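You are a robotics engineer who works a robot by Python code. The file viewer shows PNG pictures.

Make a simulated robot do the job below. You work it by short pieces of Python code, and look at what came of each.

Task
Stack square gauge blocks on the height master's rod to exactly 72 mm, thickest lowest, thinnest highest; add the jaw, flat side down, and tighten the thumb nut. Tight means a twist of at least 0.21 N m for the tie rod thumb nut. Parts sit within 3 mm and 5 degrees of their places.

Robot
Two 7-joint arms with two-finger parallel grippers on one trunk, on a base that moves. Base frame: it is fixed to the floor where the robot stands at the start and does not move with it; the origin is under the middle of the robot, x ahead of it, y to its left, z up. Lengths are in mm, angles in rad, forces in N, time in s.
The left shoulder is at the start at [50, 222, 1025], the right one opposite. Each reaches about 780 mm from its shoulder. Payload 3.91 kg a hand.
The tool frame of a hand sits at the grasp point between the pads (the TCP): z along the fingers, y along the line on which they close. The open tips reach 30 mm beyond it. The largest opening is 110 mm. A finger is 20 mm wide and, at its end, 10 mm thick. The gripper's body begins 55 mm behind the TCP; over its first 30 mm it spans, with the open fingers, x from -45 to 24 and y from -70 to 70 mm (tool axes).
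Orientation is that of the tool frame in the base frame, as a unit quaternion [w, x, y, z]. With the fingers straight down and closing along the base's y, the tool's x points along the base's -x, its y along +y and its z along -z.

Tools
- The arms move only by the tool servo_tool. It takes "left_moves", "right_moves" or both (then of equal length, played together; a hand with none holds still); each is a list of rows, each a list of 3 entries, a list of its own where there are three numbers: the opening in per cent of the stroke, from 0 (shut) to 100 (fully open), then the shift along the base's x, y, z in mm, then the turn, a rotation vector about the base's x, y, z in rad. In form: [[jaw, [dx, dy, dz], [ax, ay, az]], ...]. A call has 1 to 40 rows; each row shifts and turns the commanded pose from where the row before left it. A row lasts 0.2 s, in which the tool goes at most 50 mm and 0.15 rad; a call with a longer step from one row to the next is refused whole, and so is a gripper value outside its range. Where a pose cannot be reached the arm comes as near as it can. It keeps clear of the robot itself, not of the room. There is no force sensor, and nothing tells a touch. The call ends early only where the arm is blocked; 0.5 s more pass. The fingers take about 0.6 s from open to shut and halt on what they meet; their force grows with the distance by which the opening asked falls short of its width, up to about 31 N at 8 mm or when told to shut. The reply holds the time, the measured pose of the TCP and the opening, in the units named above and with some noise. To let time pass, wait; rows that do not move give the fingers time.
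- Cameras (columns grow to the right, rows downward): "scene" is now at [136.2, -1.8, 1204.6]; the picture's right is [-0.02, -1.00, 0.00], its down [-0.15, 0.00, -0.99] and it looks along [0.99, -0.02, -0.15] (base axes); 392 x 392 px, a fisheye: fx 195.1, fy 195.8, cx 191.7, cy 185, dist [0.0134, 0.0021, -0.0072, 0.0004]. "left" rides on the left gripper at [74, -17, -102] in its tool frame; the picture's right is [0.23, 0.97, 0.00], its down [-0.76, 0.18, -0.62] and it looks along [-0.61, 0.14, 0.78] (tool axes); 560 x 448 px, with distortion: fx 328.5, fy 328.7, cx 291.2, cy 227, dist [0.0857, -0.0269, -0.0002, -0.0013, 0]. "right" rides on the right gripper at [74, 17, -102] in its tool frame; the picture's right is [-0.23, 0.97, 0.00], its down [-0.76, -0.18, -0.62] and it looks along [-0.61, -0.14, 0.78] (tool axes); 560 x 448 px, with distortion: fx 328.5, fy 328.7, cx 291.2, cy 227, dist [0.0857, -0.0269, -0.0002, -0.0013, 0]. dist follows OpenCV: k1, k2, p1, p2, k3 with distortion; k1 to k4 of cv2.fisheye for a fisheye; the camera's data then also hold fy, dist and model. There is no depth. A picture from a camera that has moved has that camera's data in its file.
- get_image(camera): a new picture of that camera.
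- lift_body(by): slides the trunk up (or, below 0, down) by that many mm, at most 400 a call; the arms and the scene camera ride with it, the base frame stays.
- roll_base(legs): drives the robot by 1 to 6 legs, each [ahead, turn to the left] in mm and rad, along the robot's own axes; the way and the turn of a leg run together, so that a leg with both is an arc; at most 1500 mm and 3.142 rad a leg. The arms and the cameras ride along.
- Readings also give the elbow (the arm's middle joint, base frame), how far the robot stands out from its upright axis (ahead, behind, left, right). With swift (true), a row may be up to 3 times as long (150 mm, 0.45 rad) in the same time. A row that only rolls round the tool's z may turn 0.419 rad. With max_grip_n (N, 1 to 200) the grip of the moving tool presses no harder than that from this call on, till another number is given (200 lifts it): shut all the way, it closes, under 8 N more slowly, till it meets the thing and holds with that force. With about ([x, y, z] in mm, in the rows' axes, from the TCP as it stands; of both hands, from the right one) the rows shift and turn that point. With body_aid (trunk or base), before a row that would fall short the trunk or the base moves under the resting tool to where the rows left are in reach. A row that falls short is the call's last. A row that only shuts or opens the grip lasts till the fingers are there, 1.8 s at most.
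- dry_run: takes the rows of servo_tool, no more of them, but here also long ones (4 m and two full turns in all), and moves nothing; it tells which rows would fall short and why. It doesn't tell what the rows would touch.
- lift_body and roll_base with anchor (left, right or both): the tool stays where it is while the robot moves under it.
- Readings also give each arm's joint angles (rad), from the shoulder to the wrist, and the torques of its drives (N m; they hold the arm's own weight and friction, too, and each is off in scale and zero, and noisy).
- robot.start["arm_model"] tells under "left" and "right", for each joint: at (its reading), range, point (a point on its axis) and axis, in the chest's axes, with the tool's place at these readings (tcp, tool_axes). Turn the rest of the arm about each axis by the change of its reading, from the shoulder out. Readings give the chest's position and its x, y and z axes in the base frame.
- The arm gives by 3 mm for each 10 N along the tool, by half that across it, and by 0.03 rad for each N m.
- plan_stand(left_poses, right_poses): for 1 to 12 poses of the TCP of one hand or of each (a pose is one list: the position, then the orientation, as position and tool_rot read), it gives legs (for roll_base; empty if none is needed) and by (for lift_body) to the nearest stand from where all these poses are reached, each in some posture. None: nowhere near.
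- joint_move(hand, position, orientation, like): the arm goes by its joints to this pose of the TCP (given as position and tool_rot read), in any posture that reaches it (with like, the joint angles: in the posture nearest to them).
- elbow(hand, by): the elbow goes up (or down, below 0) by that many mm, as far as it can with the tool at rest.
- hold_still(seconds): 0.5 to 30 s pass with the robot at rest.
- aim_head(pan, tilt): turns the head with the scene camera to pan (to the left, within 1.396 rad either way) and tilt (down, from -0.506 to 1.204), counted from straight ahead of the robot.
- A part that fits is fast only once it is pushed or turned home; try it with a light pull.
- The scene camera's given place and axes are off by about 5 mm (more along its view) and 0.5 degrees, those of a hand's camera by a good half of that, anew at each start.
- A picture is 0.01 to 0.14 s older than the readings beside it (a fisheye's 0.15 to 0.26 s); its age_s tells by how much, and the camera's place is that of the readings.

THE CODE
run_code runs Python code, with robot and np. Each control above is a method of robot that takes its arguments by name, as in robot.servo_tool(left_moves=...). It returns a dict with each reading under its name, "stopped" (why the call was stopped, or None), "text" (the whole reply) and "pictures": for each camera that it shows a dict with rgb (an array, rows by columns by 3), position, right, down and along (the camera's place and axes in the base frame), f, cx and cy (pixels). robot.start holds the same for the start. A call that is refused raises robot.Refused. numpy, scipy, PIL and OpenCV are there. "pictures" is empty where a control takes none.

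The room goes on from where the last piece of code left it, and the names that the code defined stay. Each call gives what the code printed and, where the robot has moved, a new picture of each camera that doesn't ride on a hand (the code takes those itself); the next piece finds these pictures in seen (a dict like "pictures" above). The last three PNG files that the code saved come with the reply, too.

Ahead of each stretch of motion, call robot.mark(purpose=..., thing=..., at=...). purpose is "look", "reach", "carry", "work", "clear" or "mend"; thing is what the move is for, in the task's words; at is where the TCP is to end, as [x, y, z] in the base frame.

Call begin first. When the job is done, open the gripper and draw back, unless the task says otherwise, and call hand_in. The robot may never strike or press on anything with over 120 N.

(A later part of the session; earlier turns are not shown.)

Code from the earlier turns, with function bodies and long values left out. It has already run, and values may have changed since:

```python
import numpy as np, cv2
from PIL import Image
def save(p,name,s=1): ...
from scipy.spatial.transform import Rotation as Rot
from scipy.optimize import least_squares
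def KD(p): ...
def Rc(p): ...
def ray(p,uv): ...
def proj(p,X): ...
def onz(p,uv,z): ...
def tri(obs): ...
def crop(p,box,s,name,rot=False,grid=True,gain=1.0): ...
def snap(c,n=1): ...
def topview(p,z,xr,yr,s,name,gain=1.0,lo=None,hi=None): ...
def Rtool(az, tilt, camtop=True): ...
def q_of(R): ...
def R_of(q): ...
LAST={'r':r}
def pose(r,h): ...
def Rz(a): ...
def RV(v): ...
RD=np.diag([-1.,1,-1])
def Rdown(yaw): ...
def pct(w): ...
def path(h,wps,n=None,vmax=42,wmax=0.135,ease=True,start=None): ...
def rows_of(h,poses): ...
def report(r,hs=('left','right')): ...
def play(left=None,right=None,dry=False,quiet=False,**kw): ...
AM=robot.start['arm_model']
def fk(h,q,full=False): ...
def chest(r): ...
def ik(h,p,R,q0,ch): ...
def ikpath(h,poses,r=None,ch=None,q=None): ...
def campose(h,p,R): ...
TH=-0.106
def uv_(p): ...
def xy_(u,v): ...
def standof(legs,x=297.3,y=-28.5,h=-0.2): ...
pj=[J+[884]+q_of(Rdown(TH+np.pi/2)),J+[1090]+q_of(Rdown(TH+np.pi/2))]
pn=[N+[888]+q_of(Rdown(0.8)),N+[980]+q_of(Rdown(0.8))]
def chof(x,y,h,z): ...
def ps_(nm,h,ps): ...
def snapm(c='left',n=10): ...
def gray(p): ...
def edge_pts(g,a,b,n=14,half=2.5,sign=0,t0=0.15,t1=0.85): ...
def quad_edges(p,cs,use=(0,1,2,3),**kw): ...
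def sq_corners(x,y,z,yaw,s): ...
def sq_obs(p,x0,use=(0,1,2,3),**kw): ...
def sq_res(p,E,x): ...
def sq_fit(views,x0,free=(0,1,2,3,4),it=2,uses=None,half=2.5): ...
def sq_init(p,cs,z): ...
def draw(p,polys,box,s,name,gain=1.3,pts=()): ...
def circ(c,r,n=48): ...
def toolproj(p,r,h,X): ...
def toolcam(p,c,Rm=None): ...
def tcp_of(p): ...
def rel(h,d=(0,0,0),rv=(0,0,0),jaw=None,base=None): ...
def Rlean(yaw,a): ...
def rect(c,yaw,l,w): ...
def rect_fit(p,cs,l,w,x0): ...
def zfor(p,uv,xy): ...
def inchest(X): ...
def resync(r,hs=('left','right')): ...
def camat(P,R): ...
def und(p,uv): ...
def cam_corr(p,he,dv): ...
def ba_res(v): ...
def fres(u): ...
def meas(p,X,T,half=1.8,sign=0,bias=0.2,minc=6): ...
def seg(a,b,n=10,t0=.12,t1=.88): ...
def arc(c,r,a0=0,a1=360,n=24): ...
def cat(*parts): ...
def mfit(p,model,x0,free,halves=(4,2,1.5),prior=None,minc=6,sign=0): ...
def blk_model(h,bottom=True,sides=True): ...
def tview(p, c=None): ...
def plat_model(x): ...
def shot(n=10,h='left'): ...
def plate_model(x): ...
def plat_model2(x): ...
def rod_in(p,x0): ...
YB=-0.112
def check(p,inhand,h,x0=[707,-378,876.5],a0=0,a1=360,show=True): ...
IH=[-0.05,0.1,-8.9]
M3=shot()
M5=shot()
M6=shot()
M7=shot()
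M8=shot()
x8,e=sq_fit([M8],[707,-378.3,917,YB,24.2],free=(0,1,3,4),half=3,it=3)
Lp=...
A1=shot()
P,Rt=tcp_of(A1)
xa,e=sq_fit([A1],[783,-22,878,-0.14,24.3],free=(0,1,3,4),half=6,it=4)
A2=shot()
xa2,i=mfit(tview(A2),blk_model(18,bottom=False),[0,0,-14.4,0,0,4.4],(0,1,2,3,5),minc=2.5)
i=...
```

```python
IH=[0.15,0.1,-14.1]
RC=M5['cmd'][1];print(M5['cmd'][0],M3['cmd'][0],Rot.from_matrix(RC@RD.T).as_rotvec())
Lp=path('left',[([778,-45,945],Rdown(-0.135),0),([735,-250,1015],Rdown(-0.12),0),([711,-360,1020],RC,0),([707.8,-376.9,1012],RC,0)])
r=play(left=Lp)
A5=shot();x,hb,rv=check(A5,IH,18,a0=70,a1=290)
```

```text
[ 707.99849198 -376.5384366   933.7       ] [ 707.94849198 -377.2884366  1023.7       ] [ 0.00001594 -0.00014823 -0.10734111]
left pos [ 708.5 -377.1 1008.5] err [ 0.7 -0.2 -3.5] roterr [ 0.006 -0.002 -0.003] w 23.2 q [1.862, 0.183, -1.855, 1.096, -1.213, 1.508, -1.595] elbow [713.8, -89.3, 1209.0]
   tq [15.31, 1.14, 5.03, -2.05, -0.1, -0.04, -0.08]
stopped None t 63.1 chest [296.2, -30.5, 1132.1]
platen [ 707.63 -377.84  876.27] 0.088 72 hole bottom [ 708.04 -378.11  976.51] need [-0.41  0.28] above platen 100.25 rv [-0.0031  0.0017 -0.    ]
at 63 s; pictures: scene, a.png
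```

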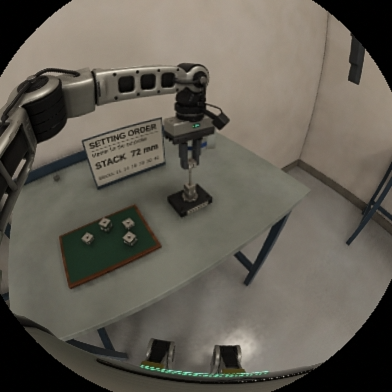

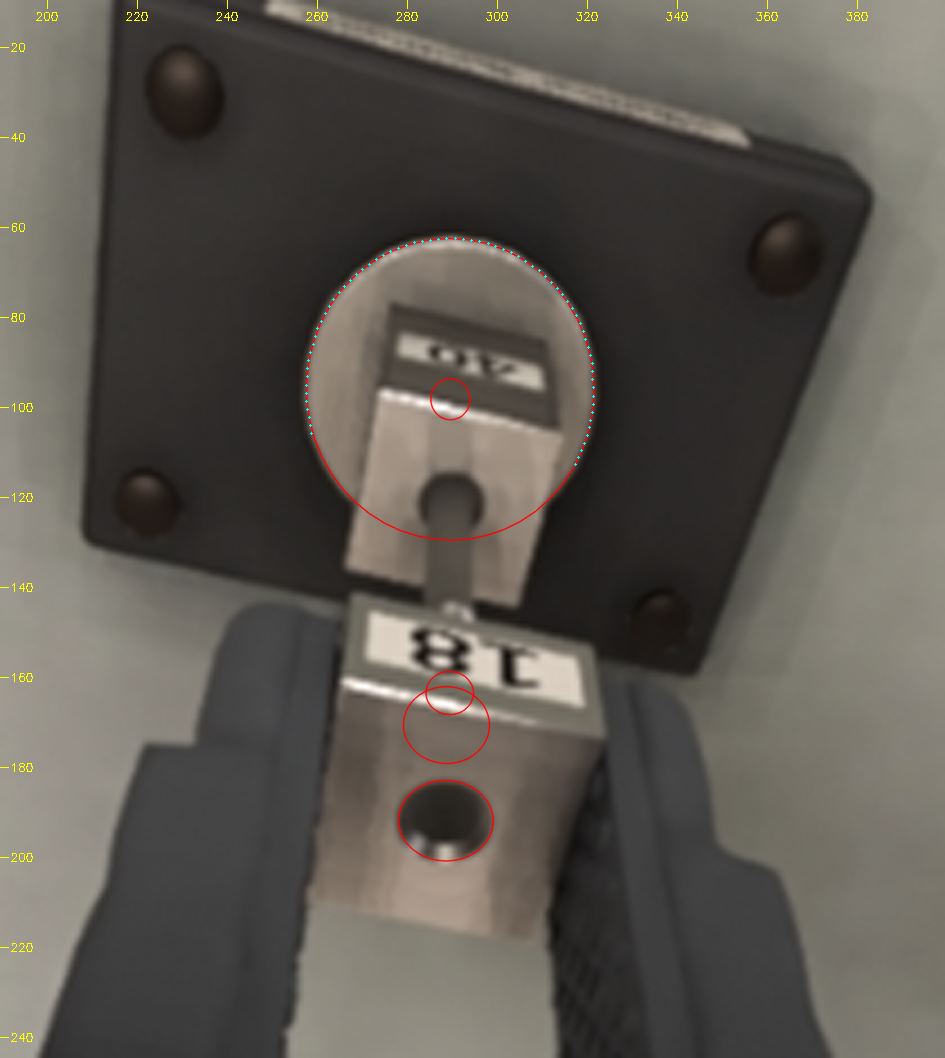

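```python
def blockdiff(p,q,box=(268,150,315,215)):
    x0,y0,x1,y1=box;a=gray(p)[y0:y1,x0:x1];b=gray(q)[y0:y1,x0:x1]
    (dx,dy),_=cv2.phaseCorrelate(a.astype(np.float64),b.astype(np.float64),cv2.createHanningWindow((x1-x0,y1-y0),cv2.CV_64F));return round(dx,2),round(dy,2)
r=play(left=path('left',[rel('left',(-0.35,0.25,-16))],n=4))
A6=shot();x,hb,rv=check(A6,IH,18,a0=80,a1=280,show=False);sh=blockdiff(A5,A6,(268,142,318,172));print(sh)
if hb[2]-x[2]<87 and np.hypot(*sh)<0.7:
    need=x[:2]-hb[:2]
    r=play(left=path('left',[rel('left',(need[0]*0.5,need[1]*0.5,-(hb[2]-x[2]-40)-0.3))],n=8))
    A7=shot();x,hb,rv=check(A7,IH,18,a0=100,a1=250);print(blockdiff(A5,A7,(268,142,318,172)))
else: check(A6,IH,18,a0=80,a1=280)
```

```text
left pos [ 707.9 -377.5  994.4] err [ 0.5 -0.9 -1.6] roterr [ 0.008 -0.004 -0.003] w 23.2 q [1.838, 0.183, -1.864, 1.103, -1.229, 1.484, -1.588] elbow [718.3, -93.2, 1204.1]
   tq [14.99, 0.21, 5.14, -2.0, -0.15, -0.19, -0.09]
stopped None t 64.1 chest [296.1, -30.4, 1132.1]
platen [ 706.59 -378.1   876.67] 0.074 72 hole bottom [ 706.8  -378.78  962.31] need [-0.21  0.68] above platen 85.64 rv [-0.0046  0.0028 -0.0004]
(-0.03, -0.03)
left pos [ 707.8 -377.4  949.6] err [ 0.5 -1.1 -0.5] roterr [-0.     0.    -0.003] w 23.2 q [1.765, 0.192, -1.892, 1.133, -1.278, 1.401, -1.569] elbow [721.1, -92.8, 1181.6]
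   tq [12.71, 0.25, 3.71, -1.6, -0.17, 0.24, -0.06]
stopped None t 66.0 chest [295.8, -30.2, 1132.2]
platen [ 707.23 -378.23  877.23] 0.076 72 hole bottom [ 707.5  -377.96  917.84] need [-0.27 -0.26] above platen 40.62 rv [-0.0024  0.0008 -0.0033]
(-0.07, 0.04)
at 66 s; pictures: scene, a.png
```

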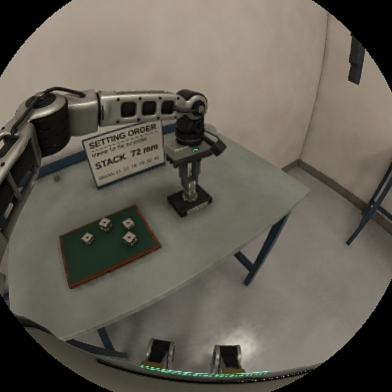

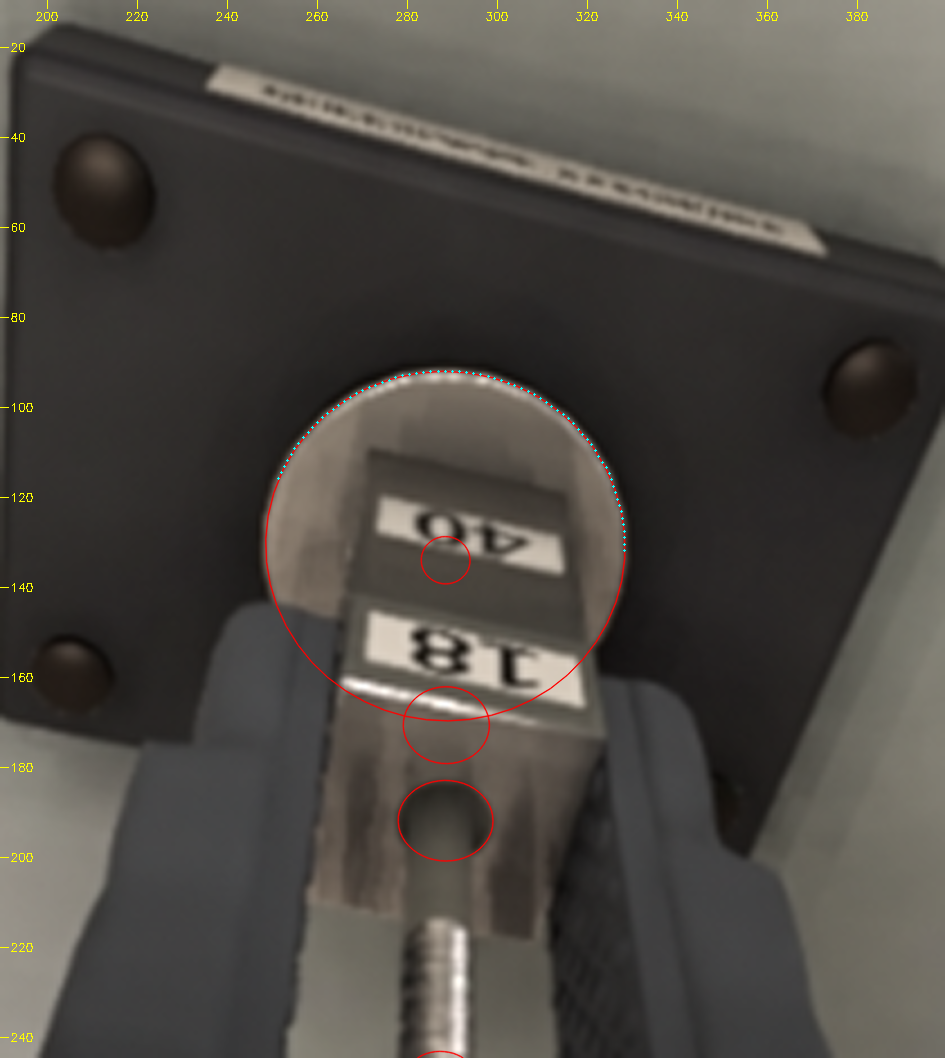

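```python
robot.mark(purpose='clear',thing='18 mm gauge block',at=[708,-377,1015])
o=[rel('left',jaw=pct(32)),rel('left',jaw=pct(42)),rel('left',jaw=pct(42))]
r=play(left=o+path('left',[rel('left',(0,0,66),jaw=pct(42))],n=4,start=o[-1]),quiet=True)
A8=shot()
x8,e=sq_fit([A8],[707,-378.3,935,YB,24.2],free=(0,1,3,4),half=3,it=3);print(x8.round(3),e)
robot.mark(purpose='reach',thing='14 mm gauge block',at=[755,-74,891])
Lp=path('left',[([718,-300,1018],Rdown(0.0),pct(42)),([750,-110,975],Rdown(0.4),pct(40)),([756,-73.5,930],Rdown(0.468),pct(38))])
print(ikpath('left',Lp))
r=play(left=Lp)
B1=shot();P,Rt=tcp_of(B1)
xb,e=sq_fit([B1],[755,-73.5,874,0.468,24.3],free=(0,1,3,4),half=6,it=4);print(xb.round(3),e,'offset',(xb[:3]-P).round(2),Rot.from_matrix(Rt@RD.T).as_rotvec().round(3))
Image.fromarray(np.hstack([draw(A8,[sq_corners(*x8)],(220,30,370,230),3,None),draw(B1,[sq_corners(*xb)],(130,50,380,250),3,None)])).save('a.png')
```

```text
[ 706.768 -376.266  935.      -0.126   24.438] 0.2944447637866139
(array([ 1.98,  1.27, -2.08,  2.16, -1.53,  1.41, -1.02]), np.float64(0.0))
left pos [754.6 -74.  928.3] err [-1.4 -0.5 -1.7] roterr [ 0.     0.    -0.002] w 37.8 q [2.002, 1.257, -2.103, 2.157, -1.529, 1.4, -1.016] elbow [760.0, 212.7, 1169.1]
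   tq [8.15, -2.82, 5.69, -0.12, 0.03, 0.11, -0.05]
stopped None t 70.9 chest [297.1, -30.4, 1130.1]
[756.511 -74.295 874.      0.46   24.423] 0.06218978283302693 offset [  0.75   1.56 -54.99] [ 0.    -0.     0.468]
at 71 s; pictures: scene, a.png
```

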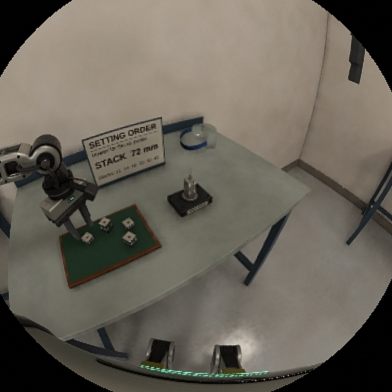

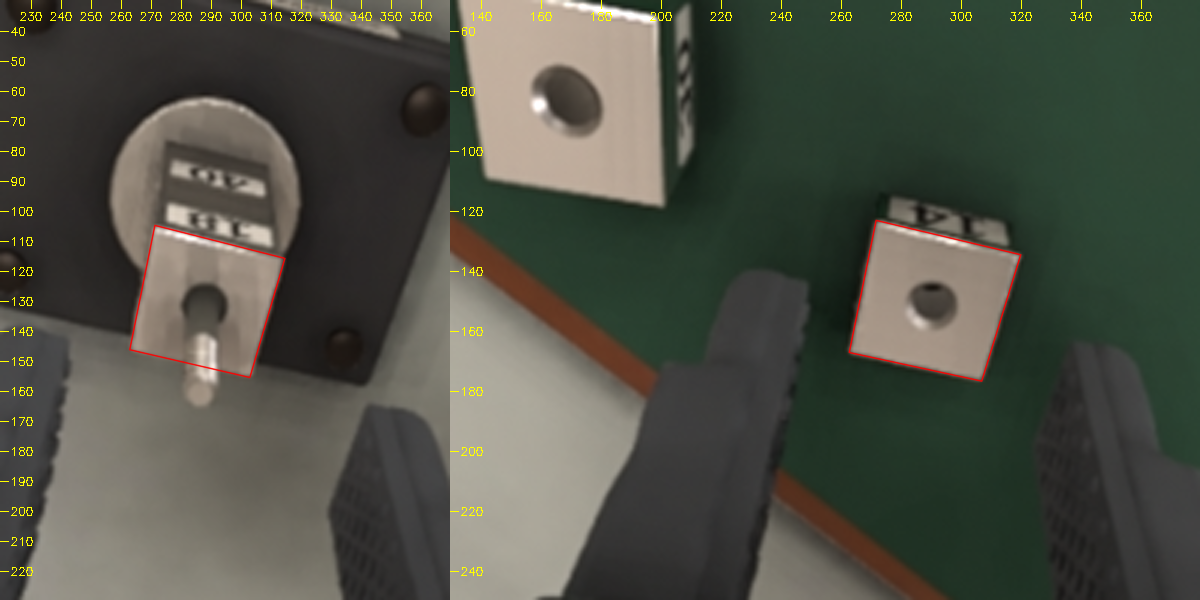

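```python
r=play(left=path('left',[rel('left',(0.7,1.5,-36.8),(0,0,-0.005),pct(35))],n=4))
B2=shot()
xb2,i=mfit(tview(B2),blk_model(14,bottom=False),[0,0,-17.8,0,0,4.4],(0,1,2,3,5),minc=2.5);print('in tool',xb2.round(3),i['rms'])
if np.hypot(*xb2[:2])<2.5:
    r=play(left=[rel('left',jaw=0)]*4)
    B3=shot()
    robot.mark(purpose='carry',thing='14 mm gauge block',at=[708,-377,967])
    r=play(left=path('left',[rel('left',(0,0,12))],n=3))
    B4=shot()
    for p in(B3,B4):
        x,i=mfit(tview(p),blk_model(14,bottom=False),xb2,(0,1,2,3,5),minc=2.5);print('in tool',x.round(3),i['rms'])
    Image.fromarray(np.hstack([draw(p,[],(220,110,370,260),3,None) for p in(B2,B3,B4)])).save('a.png')
```

```text
left pos [756.8 -72.  892.2] err [ 0.1 -0.  -1. ] roterr [0.    0.    0.003] w 35.6 q [1.932, 1.251, -2.15, 2.145, -1.606, 1.314, -1.012] elbow [765.1, 207.3, 1153.8]
   tq [6.97, -2.92, 5.26, 0.06, -0.1, -0.04, -0.11]
stopped None t 72.1 chest [296.0, -28.8, 1126.6]
in tool [ -1.491  -1.25  -17.298  -0.01    0.      4.482] 0.08236137697313561
left pos [756.9 -72.  892.1] err [ 0.2 -0.  -1.1] roterr [ 0.004  0.001 -0.001] w 23.4 q [1.93, 1.251, -2.15, 2.145, -1.604, 1.314, -1.018] elbow [765.1, 207.3, 1153.8]
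   tq [7.8, -2.74, 5.26, 0.26, -0.15, -0.01, -0.04]
stopped None t 73.2 chest [296.1, -28.8, 1126.6]
left pos [756.5 -71.7 903.3] err [-0.2  0.3 -1.9] roterr [ 0.002  0.    -0.001] w 23.4 q [1.953, 1.257, -2.129, 2.15, -1.581, 1.346, -1.021] elbow [764.3, 207.3, 1157.8]
   tq [7.93, -2.81, 5.49, -0.16, 0.01, 0.12, -0.06]
stopped None t 74.1 chest [296.1, -28.8, 1126.6]
in tool [ -1.568   0.061 -16.995  -0.014   0.      4.489] 0.10076190900097577
in tool [ -1.417   0.098 -17.248  -0.017   0.      4.484] 0.1550104093950301
at 74 s; pictures: scene, a.png
```

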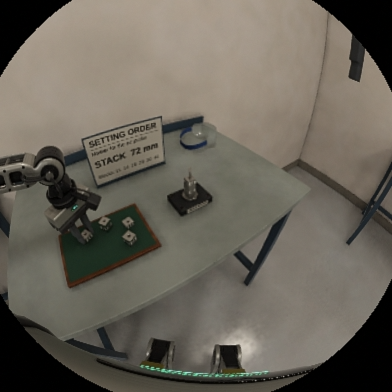

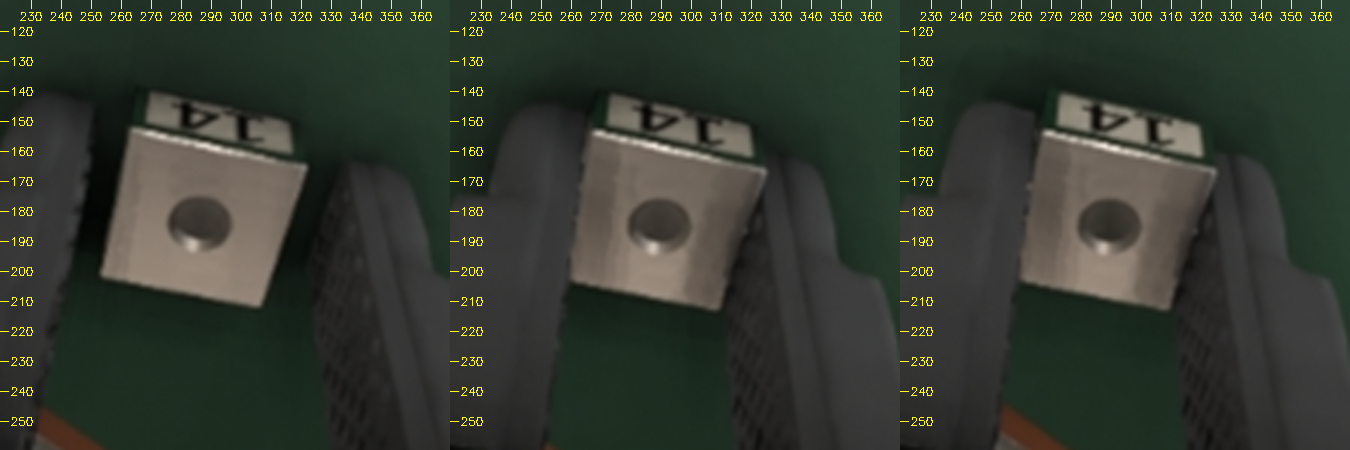

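```python
IH=[-1.5,0.1,-17.25]
RC2=Rz(0.008)@RC
Lp=path('left',[([754,-85,945],Rdown(0.43),0),([730,-255,1015],Rdown(0.05),0),([712,-360,1020],RC2,0),([709,-376.8,1011],RC2,0)])
r=play(left=Lp)
B5=shot();x,hb,rv=check(B5,IH,14,a0=80,a1=280)
```

```text
left pos [ 708.  -376.9 1010.9] err [-1.  -0.1 -0.1] roterr [ 0.002 -0.002 -0.007] w 23.4 q [1.855, 0.188, -1.824, 1.096, -1.234, 1.529, -1.583] elbow [716.2, -90.1, 1207.2]
   tq [14.23, 0.91, 4.88, -1.69, -0.11, -0.01, -0.09]
stopped None t 76.7 chest [296.4, -30.0, 1130.0]
platen [ 706.77 -377.99  876.47] 0.044 72 hole bottom [ 705.91 -377.59  979.84] need [ 0.86 -0.39] above platen 103.37 rv [-0.0014  0.0015 -0.0078]
at 77 s; pictures: scene, a.png
```

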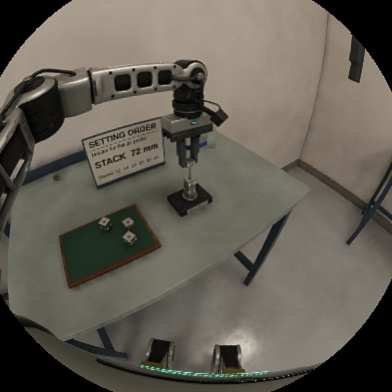

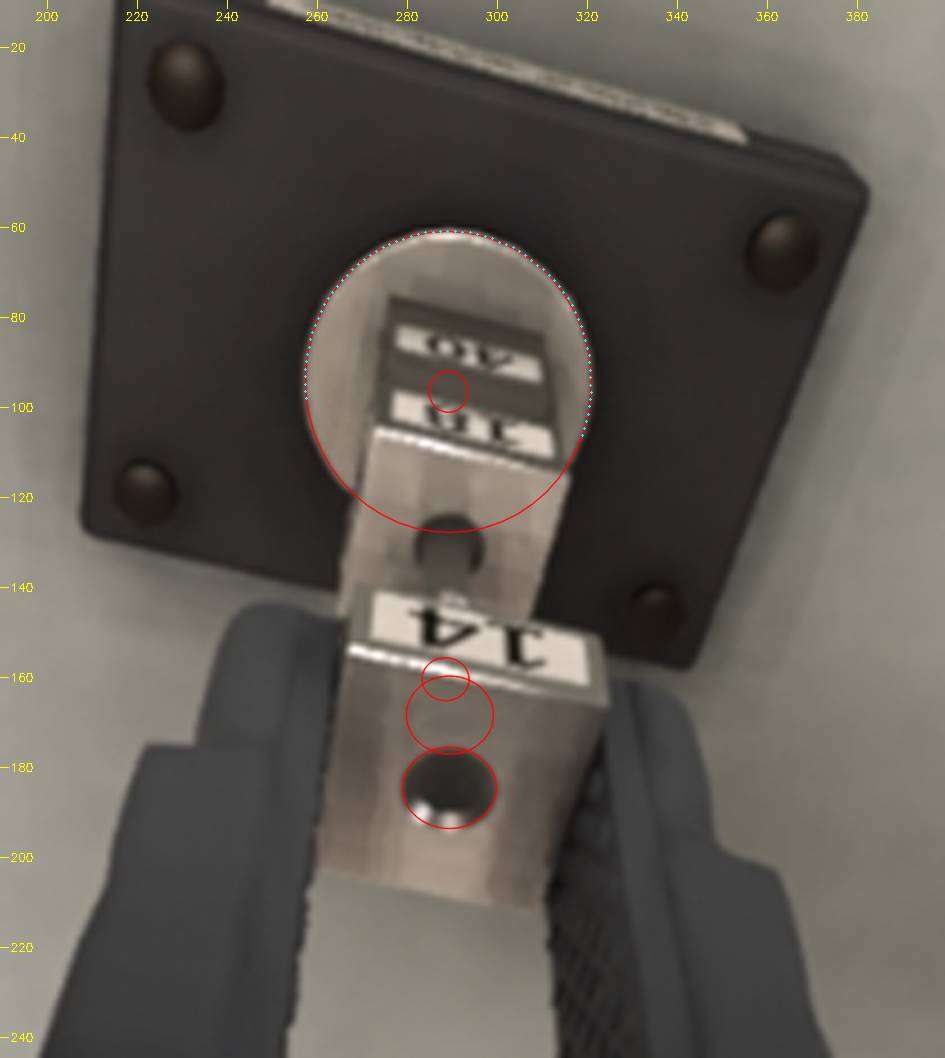

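```python
r=play(left=path('left',[rel('left',(0.7,-0.25,-6)),rel('left',(0.7,-0.25,-19))],n=5))
B6=shot();x,hb,rv=check(B6,IH,14,a0=90,a1=270,show=False);sh=blockdiff(B5,B6,(270,138,320,166));print(sh)
if hb[2]-x[2]<86.5 and np.hypot(*sh)<0.7:
    need=x[:2]-hb[:2]
    r=play(left=path('left',[rel('left',(need[0]*0.5,need[1]*0.5,-(hb[2]-x[2]-58)-0.3))],n=6))
    B7=shot();x,hb,rv=check(B7,IH,14,a0=100,a1=250);print(blockdiff(B5,B7,(270,138,320,166)))
else: check(B6,IH,14,a0=90,a1=270)
```

```text
left pos [ 710.3 -376.8  990.7] err [ 0.6  0.3 -1.3] roterr [ 0.002 -0.002 -0.005] w 23.4 q [1.82, 0.195, -1.838, 1.11, -1.257, 1.492, -1.578] elbow [721.4, -91.3, 1196.9]
   tq [14.67, 0.66, 4.66, -2.11, -0.12, 0.12, -0.13]
stopped None t 77.9 chest [296.3, -30.0, 1129.9]
platen [ 707.8  -379.1   876.11] 0.08 72 hole bottom [ 708.64 -378.85  957.76] need [-0.83 -0.26] above platen 81.66 rv [-0.0014  0.0018 -0.0085]
(-0.05, 0.08)
left pos [ 710.4 -377.   965.4] err [ 1.1  0.2 -2.6] roterr [-0.    -0.002 -0.005] w 23.4 q [1.782, 0.197, -1.852, 1.126, -1.281, 1.45, -1.566] elbow [722.6, -93.5, 1186.2]
   tq [14.03, -0.16, 4.87, -1.71, -0.1, -0.02, -0.08]
stopped None t 79.4 chest [296.3, -30.0, 1130.0]
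platen [ 708.52 -378.1   877.11] 0.096 72 hole bottom [ 708.33 -377.84  935.85] need [ 0.19 -0.25] above platen 58.74 rv [ 0.0002  0.0032 -0.0088]
(-0.12, 0.13)
at 79 s; pictures: scene, a.png
```

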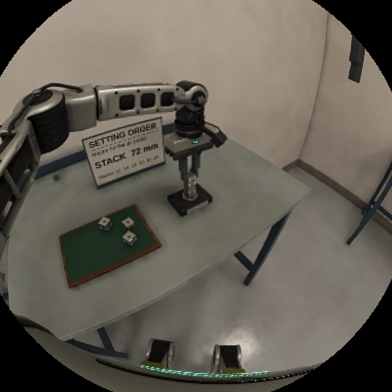

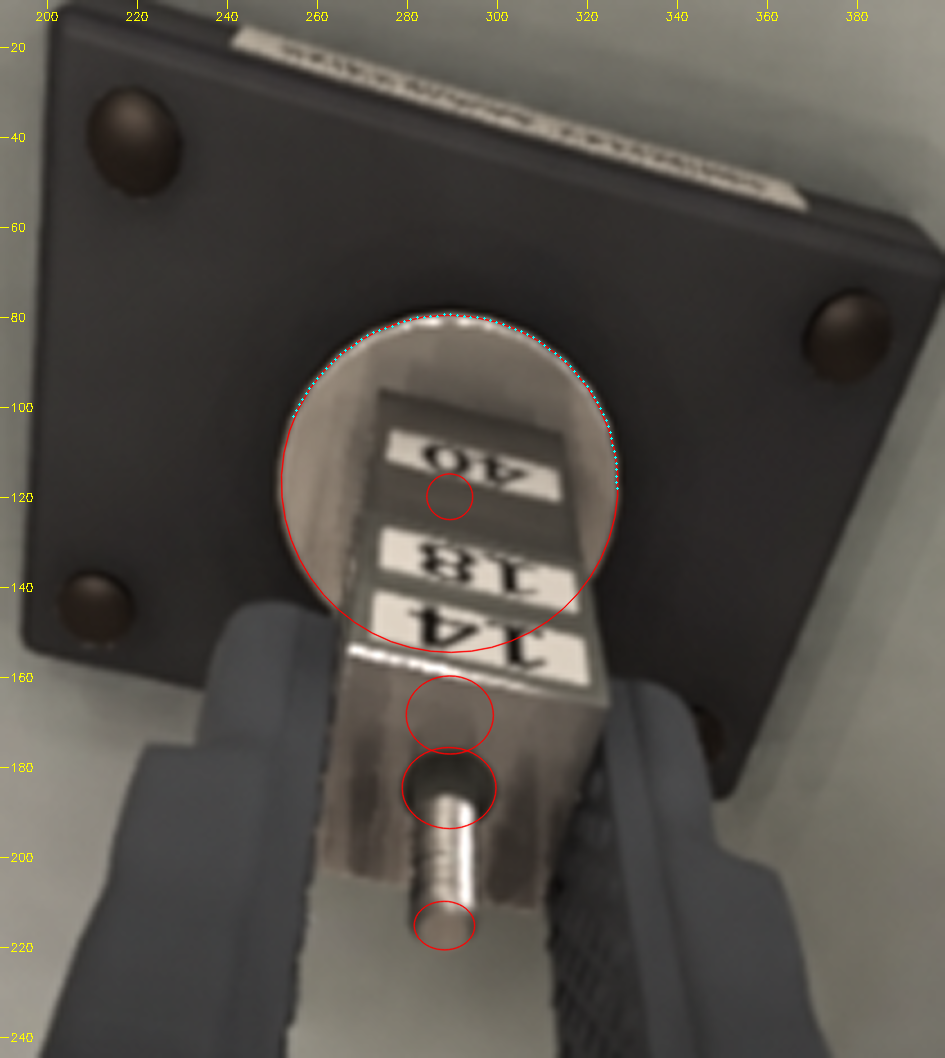

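```python
robot.mark(purpose='clear',thing='14 mm gauge block',at=[708,-377,1040])
o=[rel('left',jaw=pct(32)),rel('left',jaw=pct(44)),rel('left',jaw=pct(44))]
r=play(left=o+path('left',[rel('left',(0,0,72),jaw=pct(44))],n=4,start=o[-1]))
B8=shot()
x8,e=sq_fit([B8],[707,-378.3,949,YB,24.2],free=(0,1,3,4),half=3,it=3);print(x8.round(3),e)
draw(B8,[sq_corners(*x8)],(220,30,370,190),6,'a.png')
bx,by_,bh=r['robot x, y, heading'];cz=r['chest position'][2];print(bx,by_,bh,cz,r['trunk travel left (down, up)'])
import time
t0=time.time();RES=[]
def probe(h,ps):
    q=robot.plan_stand(**{h+'_poses':ps})
    if q.get('legs') is None: return None
    x,y,hh=standof(q['legs'],bx,by_,bh);u,v=uv_([x,y]);return (round(u),round(v),round((hh-TH+np.pi)%(2*np.pi)-np.pi,2),round(cz+q['by']))
for u in(1000,1050,1090,1130):
    for z in(885,1000,1100,1200):
        res=probe('left',[list(xy_(u,-100))+[z]+q_of(Rdown(1.2))]);RES.append(res);print(u,z,res,round(time.time()-t0,1))
```

```text
left pos [ 710.2 -377.8 1037.8] err [ 0.9 -0.6 -2.2] roterr [-0.    -0.002 -0.007] w 44.4 q [1.885, 0.182, -1.789, 1.059, -1.227, 1.587, -1.599] elbow [710.3, -86.3, 1216.0]
   tq [13.93, 0.42, 4.38, -1.66, -0.05, -0.01, -0.09]
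stopped None t 81.8 chest [296.3, -30.0, 1129.9]
[ 707.301 -378.286  949.      -0.124   24.459] 0.2467616106476451
296.5 -29.7 -0.797 1129.9 [-372.0, 111.0]
1000 885 (308, -104, -1.21, 1130) 0.5
1000 1000 (308, -104, -1.21, 1130) 1.0
1000 1100 (308, -104, -1.21, 1230) 1.5
1000 1200 (356, -46, -1.74, 1230) 1.9
1050 885 (366, -152, -1.21, 930) 2.3
1050 1000 (356, -46, -1.74, 1130) 2.7
1050 1100 (356, -46, -1.74, 1230) 3.1
1050 1200 (356, -46, -1.74, 1230) 3.5
1090 885 (366, -152, -1.21, 930) 4.0
1090 1000 (356, -46, -1.74, 1130) 4.5
1090 1100 (356, -46, -1.74, 1230) 4.8
1090 1200 (356, -46, -1.74, 1230) 5.0
1130 885 None 5.4
1130 1000 None 5.8
1130 1100 None 6.2
1130 1200 None 6.5
at 82 s; pictures: scene, a.png
```

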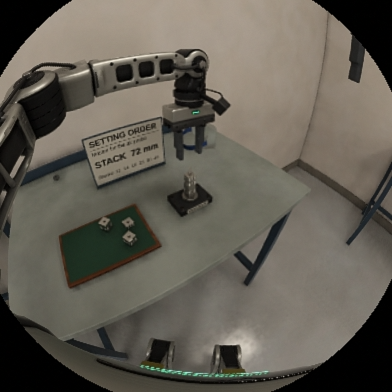

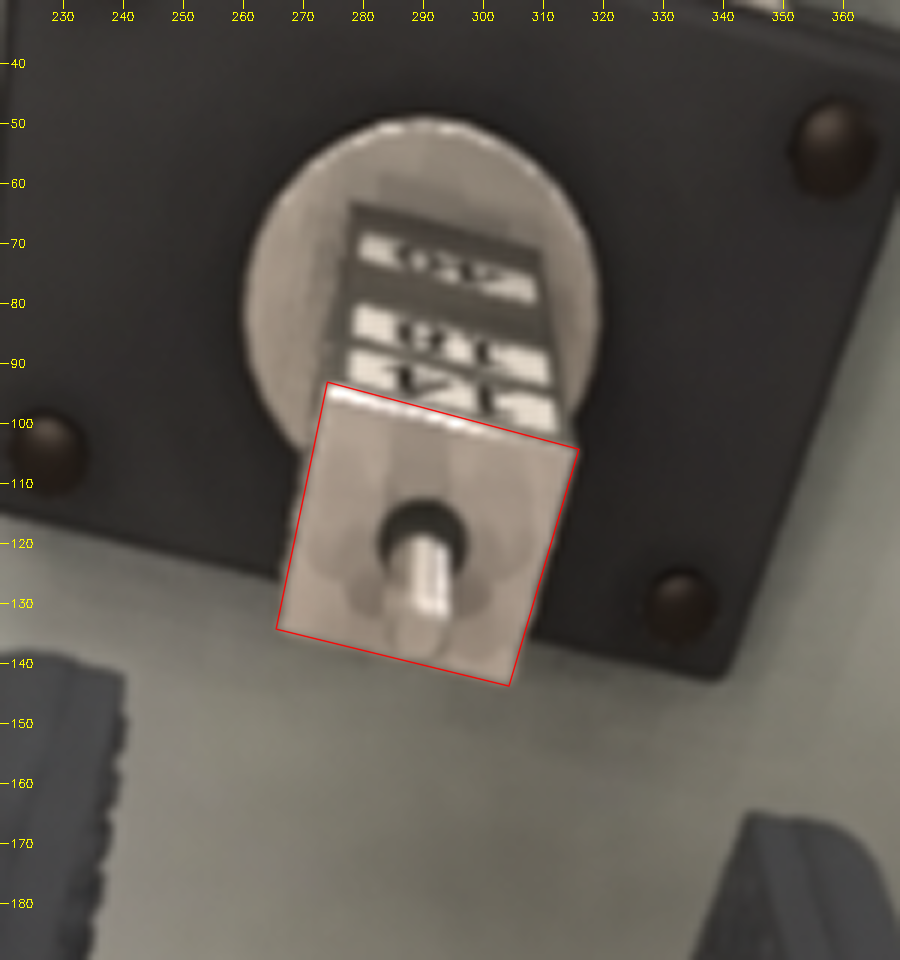

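```python
rng=np.random.default_rng(0);t0=time.time();RES2=[]
while time.time()-t0<45:
    h=rng.choice(['left','right']);u=rng.uniform(1060,1190);v=rng.uniform(-450,100);z=rng.choice([885,950,1050]);t=rng.choice([0,0,0.3,0.6])
    res=probe(h,[list(xy_(u,v))+[float(z)]+q_of(Rtool(rng.uniform(-.5,.3),t,bool(rng.integers(2))))])
    RES2.append((h,round(u),round(v),z,t,res))
ok=[x for x in RES2 if x[5]];print(len(RES2),len(ok))
from collections import defaultdict
d=defaultdict(set)
for x in ok: d[x[5][2]].add((x[5][0],x[5][1],x[5][3]))
for k in sorted(d): print(k,sorted(d[k],reverse=True)[:5])
print([x[:5] for x in RES2 if not x[5]][:30])
```

```text
114 67
-1.74 [(356, -46, 1230), (356, -46, 1130)]
-1.22 [(386, -363, 930), (356, -46, 930), (298, 2, 1230), (298, 2, 1130)]
-1.21 [(366, -152, 930), (328, -315, 1230), (328, -315, 1130), (308, -104, 1130)]
-0.95 [(366, -152, 930), (298, 2, 1230)]
-0.43 [(820, -1014, 1230), (820, -1014, 1130)]
0.88 [(386, -363, 930), (376, -257, 930), (366, -152, 930), (356, -46, 930), (328, -315, 1230)]
[(np.str_('right'), 1139, -49, np.int64(1050), np.float64(0.3)), (np.str_('right'), 1172, -152, np.int64(885), np.float64(0.0)), (np.str_('right'), 1190, 89, np.int64(950), np.float64(0.0)), (np.str_('left'), 1123, 39, np.int64(885), np.float64(0.0)), (np.str_('right'), 1086, 68, np.int64(1050), np.float64(0.0)), (np.str_('right'), 1181, -208, np.int64(950), np.float64(0.0)), (np.str_('right'), 1125, -159, np.int64(1050), np.float64(0.0)), (np.str_('left'), 1152, 63, np.int64(1050), np.float64(0.0)), (np.str_('right'), 1186, -442, np.int64(1050), np.float64(0.0)), (np.str_('right'), 1079, 85, np.int64(1050), np.float64(0.0)), (np.str_('right'), 1116, 81, np.int64(950), np.float64(0.0)), (np.str_('right'), 1132, -5, np.int64(950), np.float64(0.0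)), (np.str_('right'), 1183, -380, np.int64(1050), np.float64(0.0)), (np.str_('right'), 1189, -276, np.int64(950), np.float64(0.0)), (np.str_('left'), 1147, 77, np.int64(1050), np.float64(0.3)), (np.str_('right'), 1092, -372, np.int64(1050), np.float64(0.0)), (np.str_('right'), 1128, -162, np.int64(885), np.float64(0.0)), (np.str_('right'), 1185, -410, np.int64(950), np.float64(0.3)), (np.str_('right'), 1125, -360, np.int64(950), np.float64(0.0)), (np.str_('right'), 1185, -9, np.int64(885), np.float64(0.3)), (np.str_('left'), 1102, 97, np.int64(950), np.float64(0.0)), (np.str_('left'), 1170, -217, np.int64(1050), np.float64(0.0)), (np.str_('left'), 1158, 53, np.int64(950), np.float64(0.0)), (np.str_('right'), 1136, -428, np.int64(1050), np.float64(0.0)), (np.str_('right'), 1163, -144, np.int64(1050), np.float64(0.3)), (np.str_('left'), 1153, 46, np.int64(885), np.float64(0.0)), (np.str_('right'), 1085, 70, np.int64(885), np.float64(0.0)), (np.str_('right'), 1158, -70, np.int64(1050), np.float64(0.0)), (np.str_('right'), 1182, -398, np.int64(885), np.float64(0.0)), (np.str_('right'), 1094, 7, np.int64(1050), np.float64(0.0))]
at 82 s; pictures: scene
```

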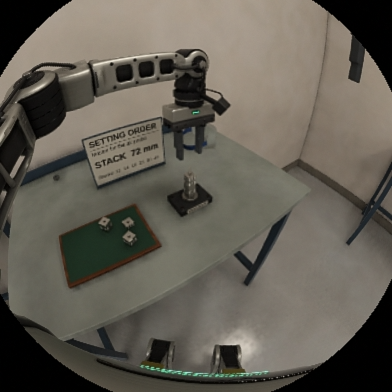

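```python
x,y,hh=standof([[128,-0.42]],bx,by_,bh);print(uv_([x,y]).round(),hh-TH,uv_(np.array([x,y])+Rz(hh)[:2,:2]@[50,222]).round())
chn=chof(x,y,hh,cz);q=LAST['r']['left_joint angles']
for nm,p,yw in(('rod',[710,-378,1038],YB),('mid',[900,-360,1120],0.8),('hiJ',[1078,-365,1110],1.465),('J',[1078,-365,882],1.465),('hiJ',[1078,-365,1110],1.465),('rod',[710,-378,1010],1.465),('N',[1131,-37,960],1.0),('N',[1131,-37,888],1.0)):
    q,e=ik('left',p,Rdown(yw),q,chn);print(nm,q.round(2),round(e,1),(chn[1]@fk('left',q,True)[2][3]+chn[0]).round())
robot.mark(purpose='reach',thing='jaw',at=[1078,-365,882])
r=robot.roll_base(legs=[[128,-0.42]],anchor='left');resync(r);report(r);print(r['text'])
print(uv_(r['robot x, y, heading'][:2]))
r=robot.aim_head(pan=0.6,tilt=0.6);LAST['r']=r
```

```text
[377. -98.] -1.111 [598. -44.]
rod [ 2.09  1.1  -1.8   2.16 -1.25  1.64 -1.  ] 0.0 [ 877. -144. 1201.]
mid [ 2.24  1.25 -1.81  1.59 -1.35  1.96 -0.77] 0.0 [ 881.  -96. 1195.]
hiJ [ 2.07  0.93 -1.92  0.5  -1.48  1.86 -0.93] 0.0 [ 863. -191. 1217.]
J [ 1.62  1.1  -1.95  0.8  -1.32  1.35 -0.79] 0.0 [ 884. -159. 1130.]
hiJ [ 2.09  0.92 -1.98  0.5  -1.44  1.85 -0.93] 0.0 [ 862. -191. 1219.]
rod [ 2.15  1.1  -1.97  2.19 -1.29  1.53  0.57] 0.0 [ 876. -142. 1207.]
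N [ 1.92  1.78 -1.67  0.89 -1.78  1.71 -1.83] 0.0 [ 853.   33. 1113.]
N [ 1.93  1.79 -1.98  0.87 -1.59  1.47 -1.83] 0.0 [ 852.   33. 1106.]
left pos [ 710.3 -377.3 1038.5] err [0. 0. 0.] roterr [0. 0. 0.] w 44.4 q [2.079, 0.853, -1.871, 1.922, -1.232, 1.546, -1.129] elbow [843.4, -118.9, 1227.3]
   tq [10.03, -1.91, 5.62, -2.04, -0.05, 0.04, -0.11]
right pos [ 288.4 -573.5 1283.4] err [0. 0. 0.] roterr [0. 0. 0.] w 110.0 q [-0.325, 2.555, 0.759, 1.332, -0.684, 1.89, -2.676] elbow [80.4, -403.9, 1367.6]
   tq [7.85, 4.04, 3.03, -3.97, 0.1, 0.01, -0.02]
stopped stopped in leg 1: the robot was blocked (the scanner: something stands in the base's way); the commanded pose is now the measured one t 87.8 chest [351.4, -104.6, 1130.9]
clock: 87.8
left_position: [710.3, -377.3, 1038.5]
left_tool_rot: [0.0, 0.053, 0.999, -0.001]
left_width: 44.4
left_joint angles: [2.079, 0.853, -1.871, 1.922, -1.232, 1.546, -1.129]
left_joint torques: [10.03, -1.91, 5.62, -2.04, -0.05, 0.04, -0.11]
left_elbow: [843.4, -118.9, 1227.3]
right_position: [288.4, -573.5, 1283.4]
right_tool_rot: [0.001, 0.524, 0.852, 0.0]
right_width: 110.0
right_joint angles: [-0.325, 2.555, 0.759, 1.332, -0.684, 1.89, -2.676]
right_joint torques: [7.85, 4.04, 3.03, -3.97, 0.1, 0.01, -0.02]
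right_elbow: [80.4, -403.9, 1367.6]
trunk travel left (down, up): [-373.0, 110.0]
robot x, y, heading: [351.3, -97.9, -1.104]
stands out: [465.0, 293.0, 501.0, 449.0]
chest position: [351.4, -104.6, 1130.9]
chest axes: [[0.4497, -0.8932, 0.0], [0.8932, 0.4497, 0.0], [0.0, 0.0, 1.0]]
head pan, tilt: [0.101, 0.698]
stopped in leg 1: the robot was blocked (the scanner: something stands in the base's way); the commanded pose is now the measured one
[359.68622136 -60.18240741]
at 89 s; pictures: scene
```

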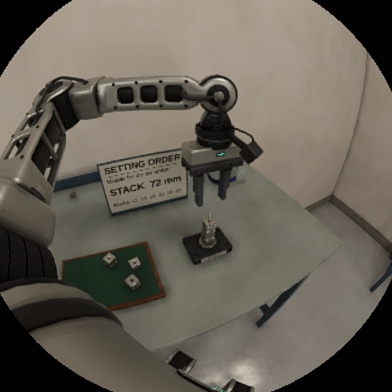

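```python
r=LAST['r'];bx,by_,bh=r['robot x, y, heading'];cz=r['chest position'][2]
for nm,ps in dict(j=pj[:1],j2=pj,n=pn[:1],n2=pn,jn=pj[:1]+pn[:1]).items(): print(nm,probe('left',ps))
for u in(1080,1110,1130,1150,1170):
    print(u,[probe('left',[list(xy_(u,v))+[z]+q_of(Rdown(1.2))]) for v,z in((-100,885),(-240,885),(80,885),(-100,1000))])
S7=snap('scene',8);crop(S7,(60,230,340,392),4.5,'a.png',gain=1.5)
```

```text
j (400, -123, -1.52, 931)
j2 None
n None
n2 None
jn None
1080 [(360, -60, -1.52, 1131), (400, -123, -1.52, 931), (360, -60, -1.0, 1131), (360, -60, -1.52, 1131)]
1110 [(400, -123, -1.52, 931), (400, -123, -1.52, 931), (360, -60, -1.0, 1131), (360, -60, -1.52, 1131)]
1130 [(400, -123, -1.52, 931), (400, -123, -1.52, 931), None, (360, -60, -1.52, 1131)]
1150 [(400, -123, -1.52, 931), (400, -123, -1.52, 931), None, None]
1170 [None, None, None, None]
at 89 s; pictures: scene, a.png
```

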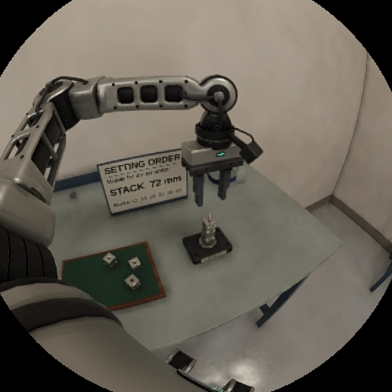

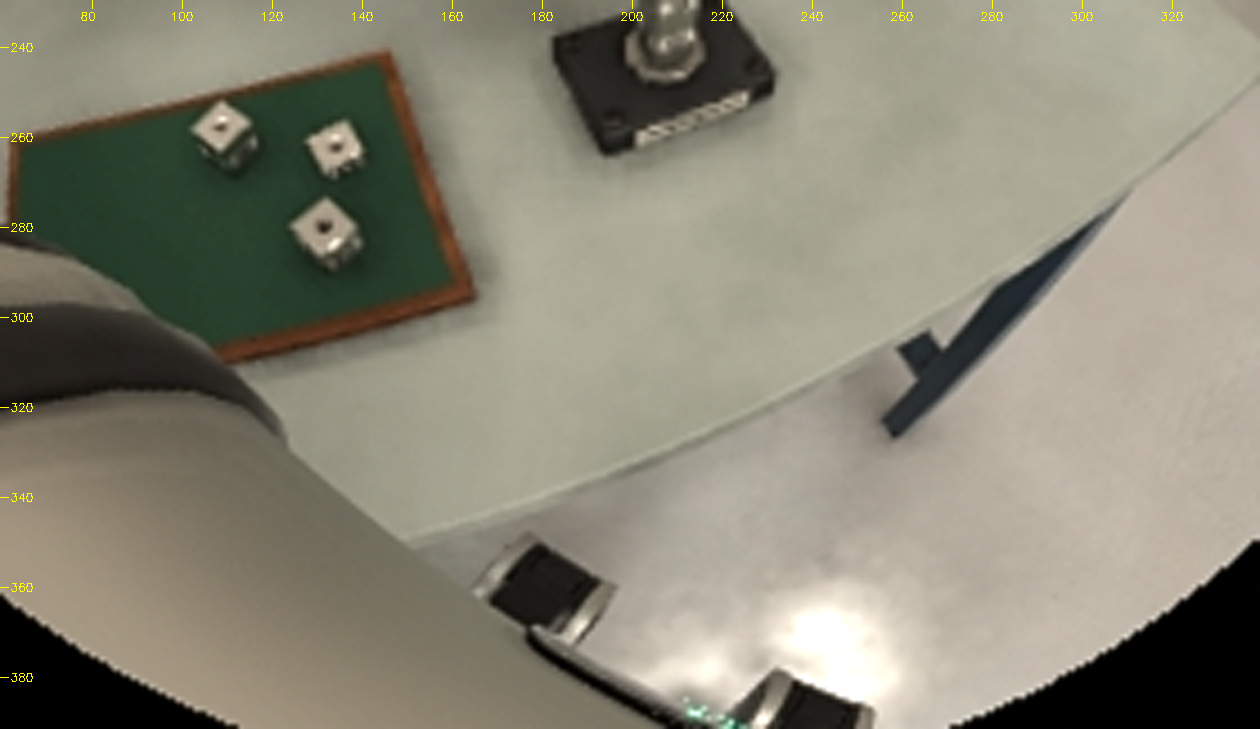

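```python
r=robot.roll_base(legs=[[0,-0.31]],anchor='left');resync(r);report(r,['left']);print(r['robot x, y, heading'],r['stands out'])
chn=chest(r);print('shoulder',uv_(chn[0]+chn[1]@[50,222,0]).round())
q=r['left_joint angles']
for nm,p,yw in(('mid',[*xy_(900,-270),1095],0.9),('over',[*xy_(1000,-250),1090],1.4),('hiJ',[*xy_(1085,-250),1000],1.465),('J',[1078,-365,882],1.465),('rod',[710,-378,1010],1.465),('N',[1131,-37,960],1.0),('N',[1131,-37,888],1.0)):
    q,e=ik('left',p,Rdown(yw),q,chn);print(nm,q.round(2),round(e,1),(chn[1]@fk('left',q,True)[2][3]+chn[0]).round())
```

```text
left pos [ 710.2 -378.5 1038.5] err [0. 0. 0.] roterr [0. 0. 0.] w 44.4 q [2.182, 1.361, -1.864, 2.189, -1.299, 1.744, -1.004] elbow [873.6, -143.6, 1174.7]
   tq [6.67, -4.82, 4.76, -2.05, -0.04, 0.05, -0.1]
stopped None t 92.7 chest [351.2, -104.6, 1130.9]
[349.5, -107.0, -1.419] [436.0, 293.0, 574.0, 450.0]
shoulder [588. -58.]
mid [ 2.75  1.49 -2.3   1.74 -1.4   2.   -0.56] 0.0 [ 874. -102. 1163.]
over [ 2.73  1.47 -2.34  1.37 -1.55  1.97 -0.46] 0.0 [ 874. -106. 1167.]
hiJ [ 2.38  1.36 -2.41  0.98 -1.42  1.61 -0.71] 0.0 [ 873. -138. 1174.]
J [ 1.86  1.27 -2.39  0.75 -1.1   1.28 -0.88] 0.0 [ 871. -178. 1146.]
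rod [ 2.34  1.36 -2.14  2.21 -1.34  1.63  0.56] 0.0 [ 872. -140. 1179.]
N [ 1.74  1.93 -1.48  0.76 -1.79  1.7  -1.92] 0.0 [ 847.    8. 1118.]
N [ 1.92  1.95 -1.83  0.73 -1.71  1.52 -1.92] 0.0 [ 846.    7. 1095.]
at 93 s; pictures: scene
```

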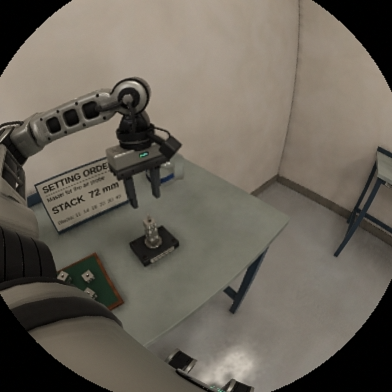

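```python
def ik_elb(h,p,R,q0,ch,ez):
    c,Rch=ch;pl=Rch.T@(np.array(p)-c);Rl=Rch.T@R;q0=np.array(q0,float);rg=np.array(AM[h]['range'])
    def f(q):
        a,b,pts,_=fk(h,q,True);return np.r_[a-pl,Rot.from_matrix(b@Rl.T).as_rotvec()*300,(pts[3][2]+c[2]-ez)*0.05,(q-q0)*0.1]
    s=least_squares(f,np.clip(q0,rg[:,0]+.021,rg[:,1]-.021),bounds=(rg[:,0]+.02,rg[:,1]-.02));return s.x,np.linalg.norm(s.fun[:6])
def signclear(h,q,ch):
    pts=fk(h,q,True)[2]@ch[1].T+ch[0];S=np.array([[951,-168,1039],[925,-436,1039]]);t=np.linspace(0,1,60)[:,None]
    top=S[0]+(S[1]-S[0])*t;out=[]
    for a,b in((pts[1],pts[3]),(pts[3],pts[5])):
        L=a+(b-a)*t;out.append(np.linalg.norm(L[:,None]-top[None],axis=2).min())
    return np.round(out),pts[3].round()
for ez in(1060,1100,1140,1180,1220):
    for nm,p in(('J',[1078,-365,882]),('over',[*xy_(1000,-250),1088])):
        q,e=ik_elb('left',p,Rdown(1.465),[1.86,1.27,-2.39,0.75,-1.1,1.28,-0.88],chn,ez);print(ez,nm,q.round(2),round(e,1),signclear('left',q,chn))
WJ=[([*xy_(800,-290),1075],Rdown(0.3),pct(44)),([*xy_(900,-270),1090],Rdown(0.9),pct(44)),([*xy_(1010,-255),1088],Rdown(1.4),pct(44)),([*xy_(1075,-250),1035],Rdown(1.465),pct(44)),([*xy_(1108,-250),965],Rdown(1.465),pct(44))]
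Lp=path('left',WJ);play(left=Lp,dry=True);print(len(Lp))
```

```text
1060 J [ 0.77  1.19 -0.4   0.75 -2.05  1.64 -0.88] 0.0 (array([89., 26.]), array([ 864., -172., 1060.]))
1060 over [ 2.58  1.48 -2.16  1.38 -1.57  1.99 -0.39] 0.3 (array([156., 154.]), array([ 875., -107., 1161.]))
1100 J [ 1.16  1.31 -1.21  0.75 -1.62  1.48 -0.84] 0.0 (array([100.,  51.]), array([ 872., -165., 1100.]))
1100 over [ 2.58  1.48 -2.17  1.38 -1.57  1.99 -0.39] 0.2 (array([156., 154.]), array([ 875., -107., 1161.]))
1140 J [ 1.79  1.29 -2.25  0.75 -1.18  1.31 -0.87] 0.0 (array([128.,  74.]), array([ 871., -175., 1140.]))
1140 over [ 2.58  1.48 -2.17  1.38 -1.57  1.99 -0.39] 0.1 (array([156., 154.]), array([ 875., -107., 1161.]))
1180 J [ 1.93  1.24 -2.55  0.75 -1.01  1.25 -0.9 ] 0.0 (array([140.,  80.]), array([ 869., -183., 1153.]))
1180 over [ 2.9   1.45 -2.55  1.38 -1.51  1.94 -0.39] 0.0 (array([169., 165.]), array([ 873., -102., 1174.]))
1220 J [ 1.93  1.24 -2.55  0.75 -1.01  1.25 -0.9 ] 0.1 (array([140.,  80.]), array([ 869., -183., 1153.]))
1220 over [ 2.9   1.45 -2.55  1.38 -1.51  1.94 -0.39] 0.2 (array([169., 165.]), array([ 873., -103., 1174.]))
every row is in reach
18
at 93 s; pictures: scene
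```

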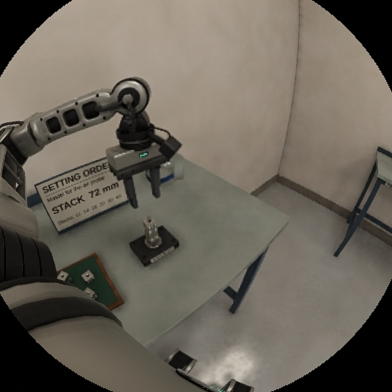

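```python
r=play(left=Lp)
print(signclear('left',r['left_joint angles'],chest(r)))
J1=shot()
crop(J1,(0,0,560,300),2.5,'a.png',gain=1.3)
crop(J1,(220,60,380,240),6,'b.png',gain=2.0)
```

```text
left pos [1074.3 -366.7  963.4] err [-1.  -0.9 -1.6] roterr [-0.002 -0.004 -0.002] w 44.4 q [1.99, 1.33, -2.11, 0.803, -1.412, 1.543, -0.815] elbow [871.0, -164.2, 1158.7]
   tq [7.73, -4.84, 3.75, -0.75, -0.16, 0.01, 0.0]
stopped None t 96.6 chest [351.0, -104.8, 1131.5]
(array([143., 117.]), array([ 873., -160., 1158.]))
at 97 s; pictures: scene, a.png, b.png
```

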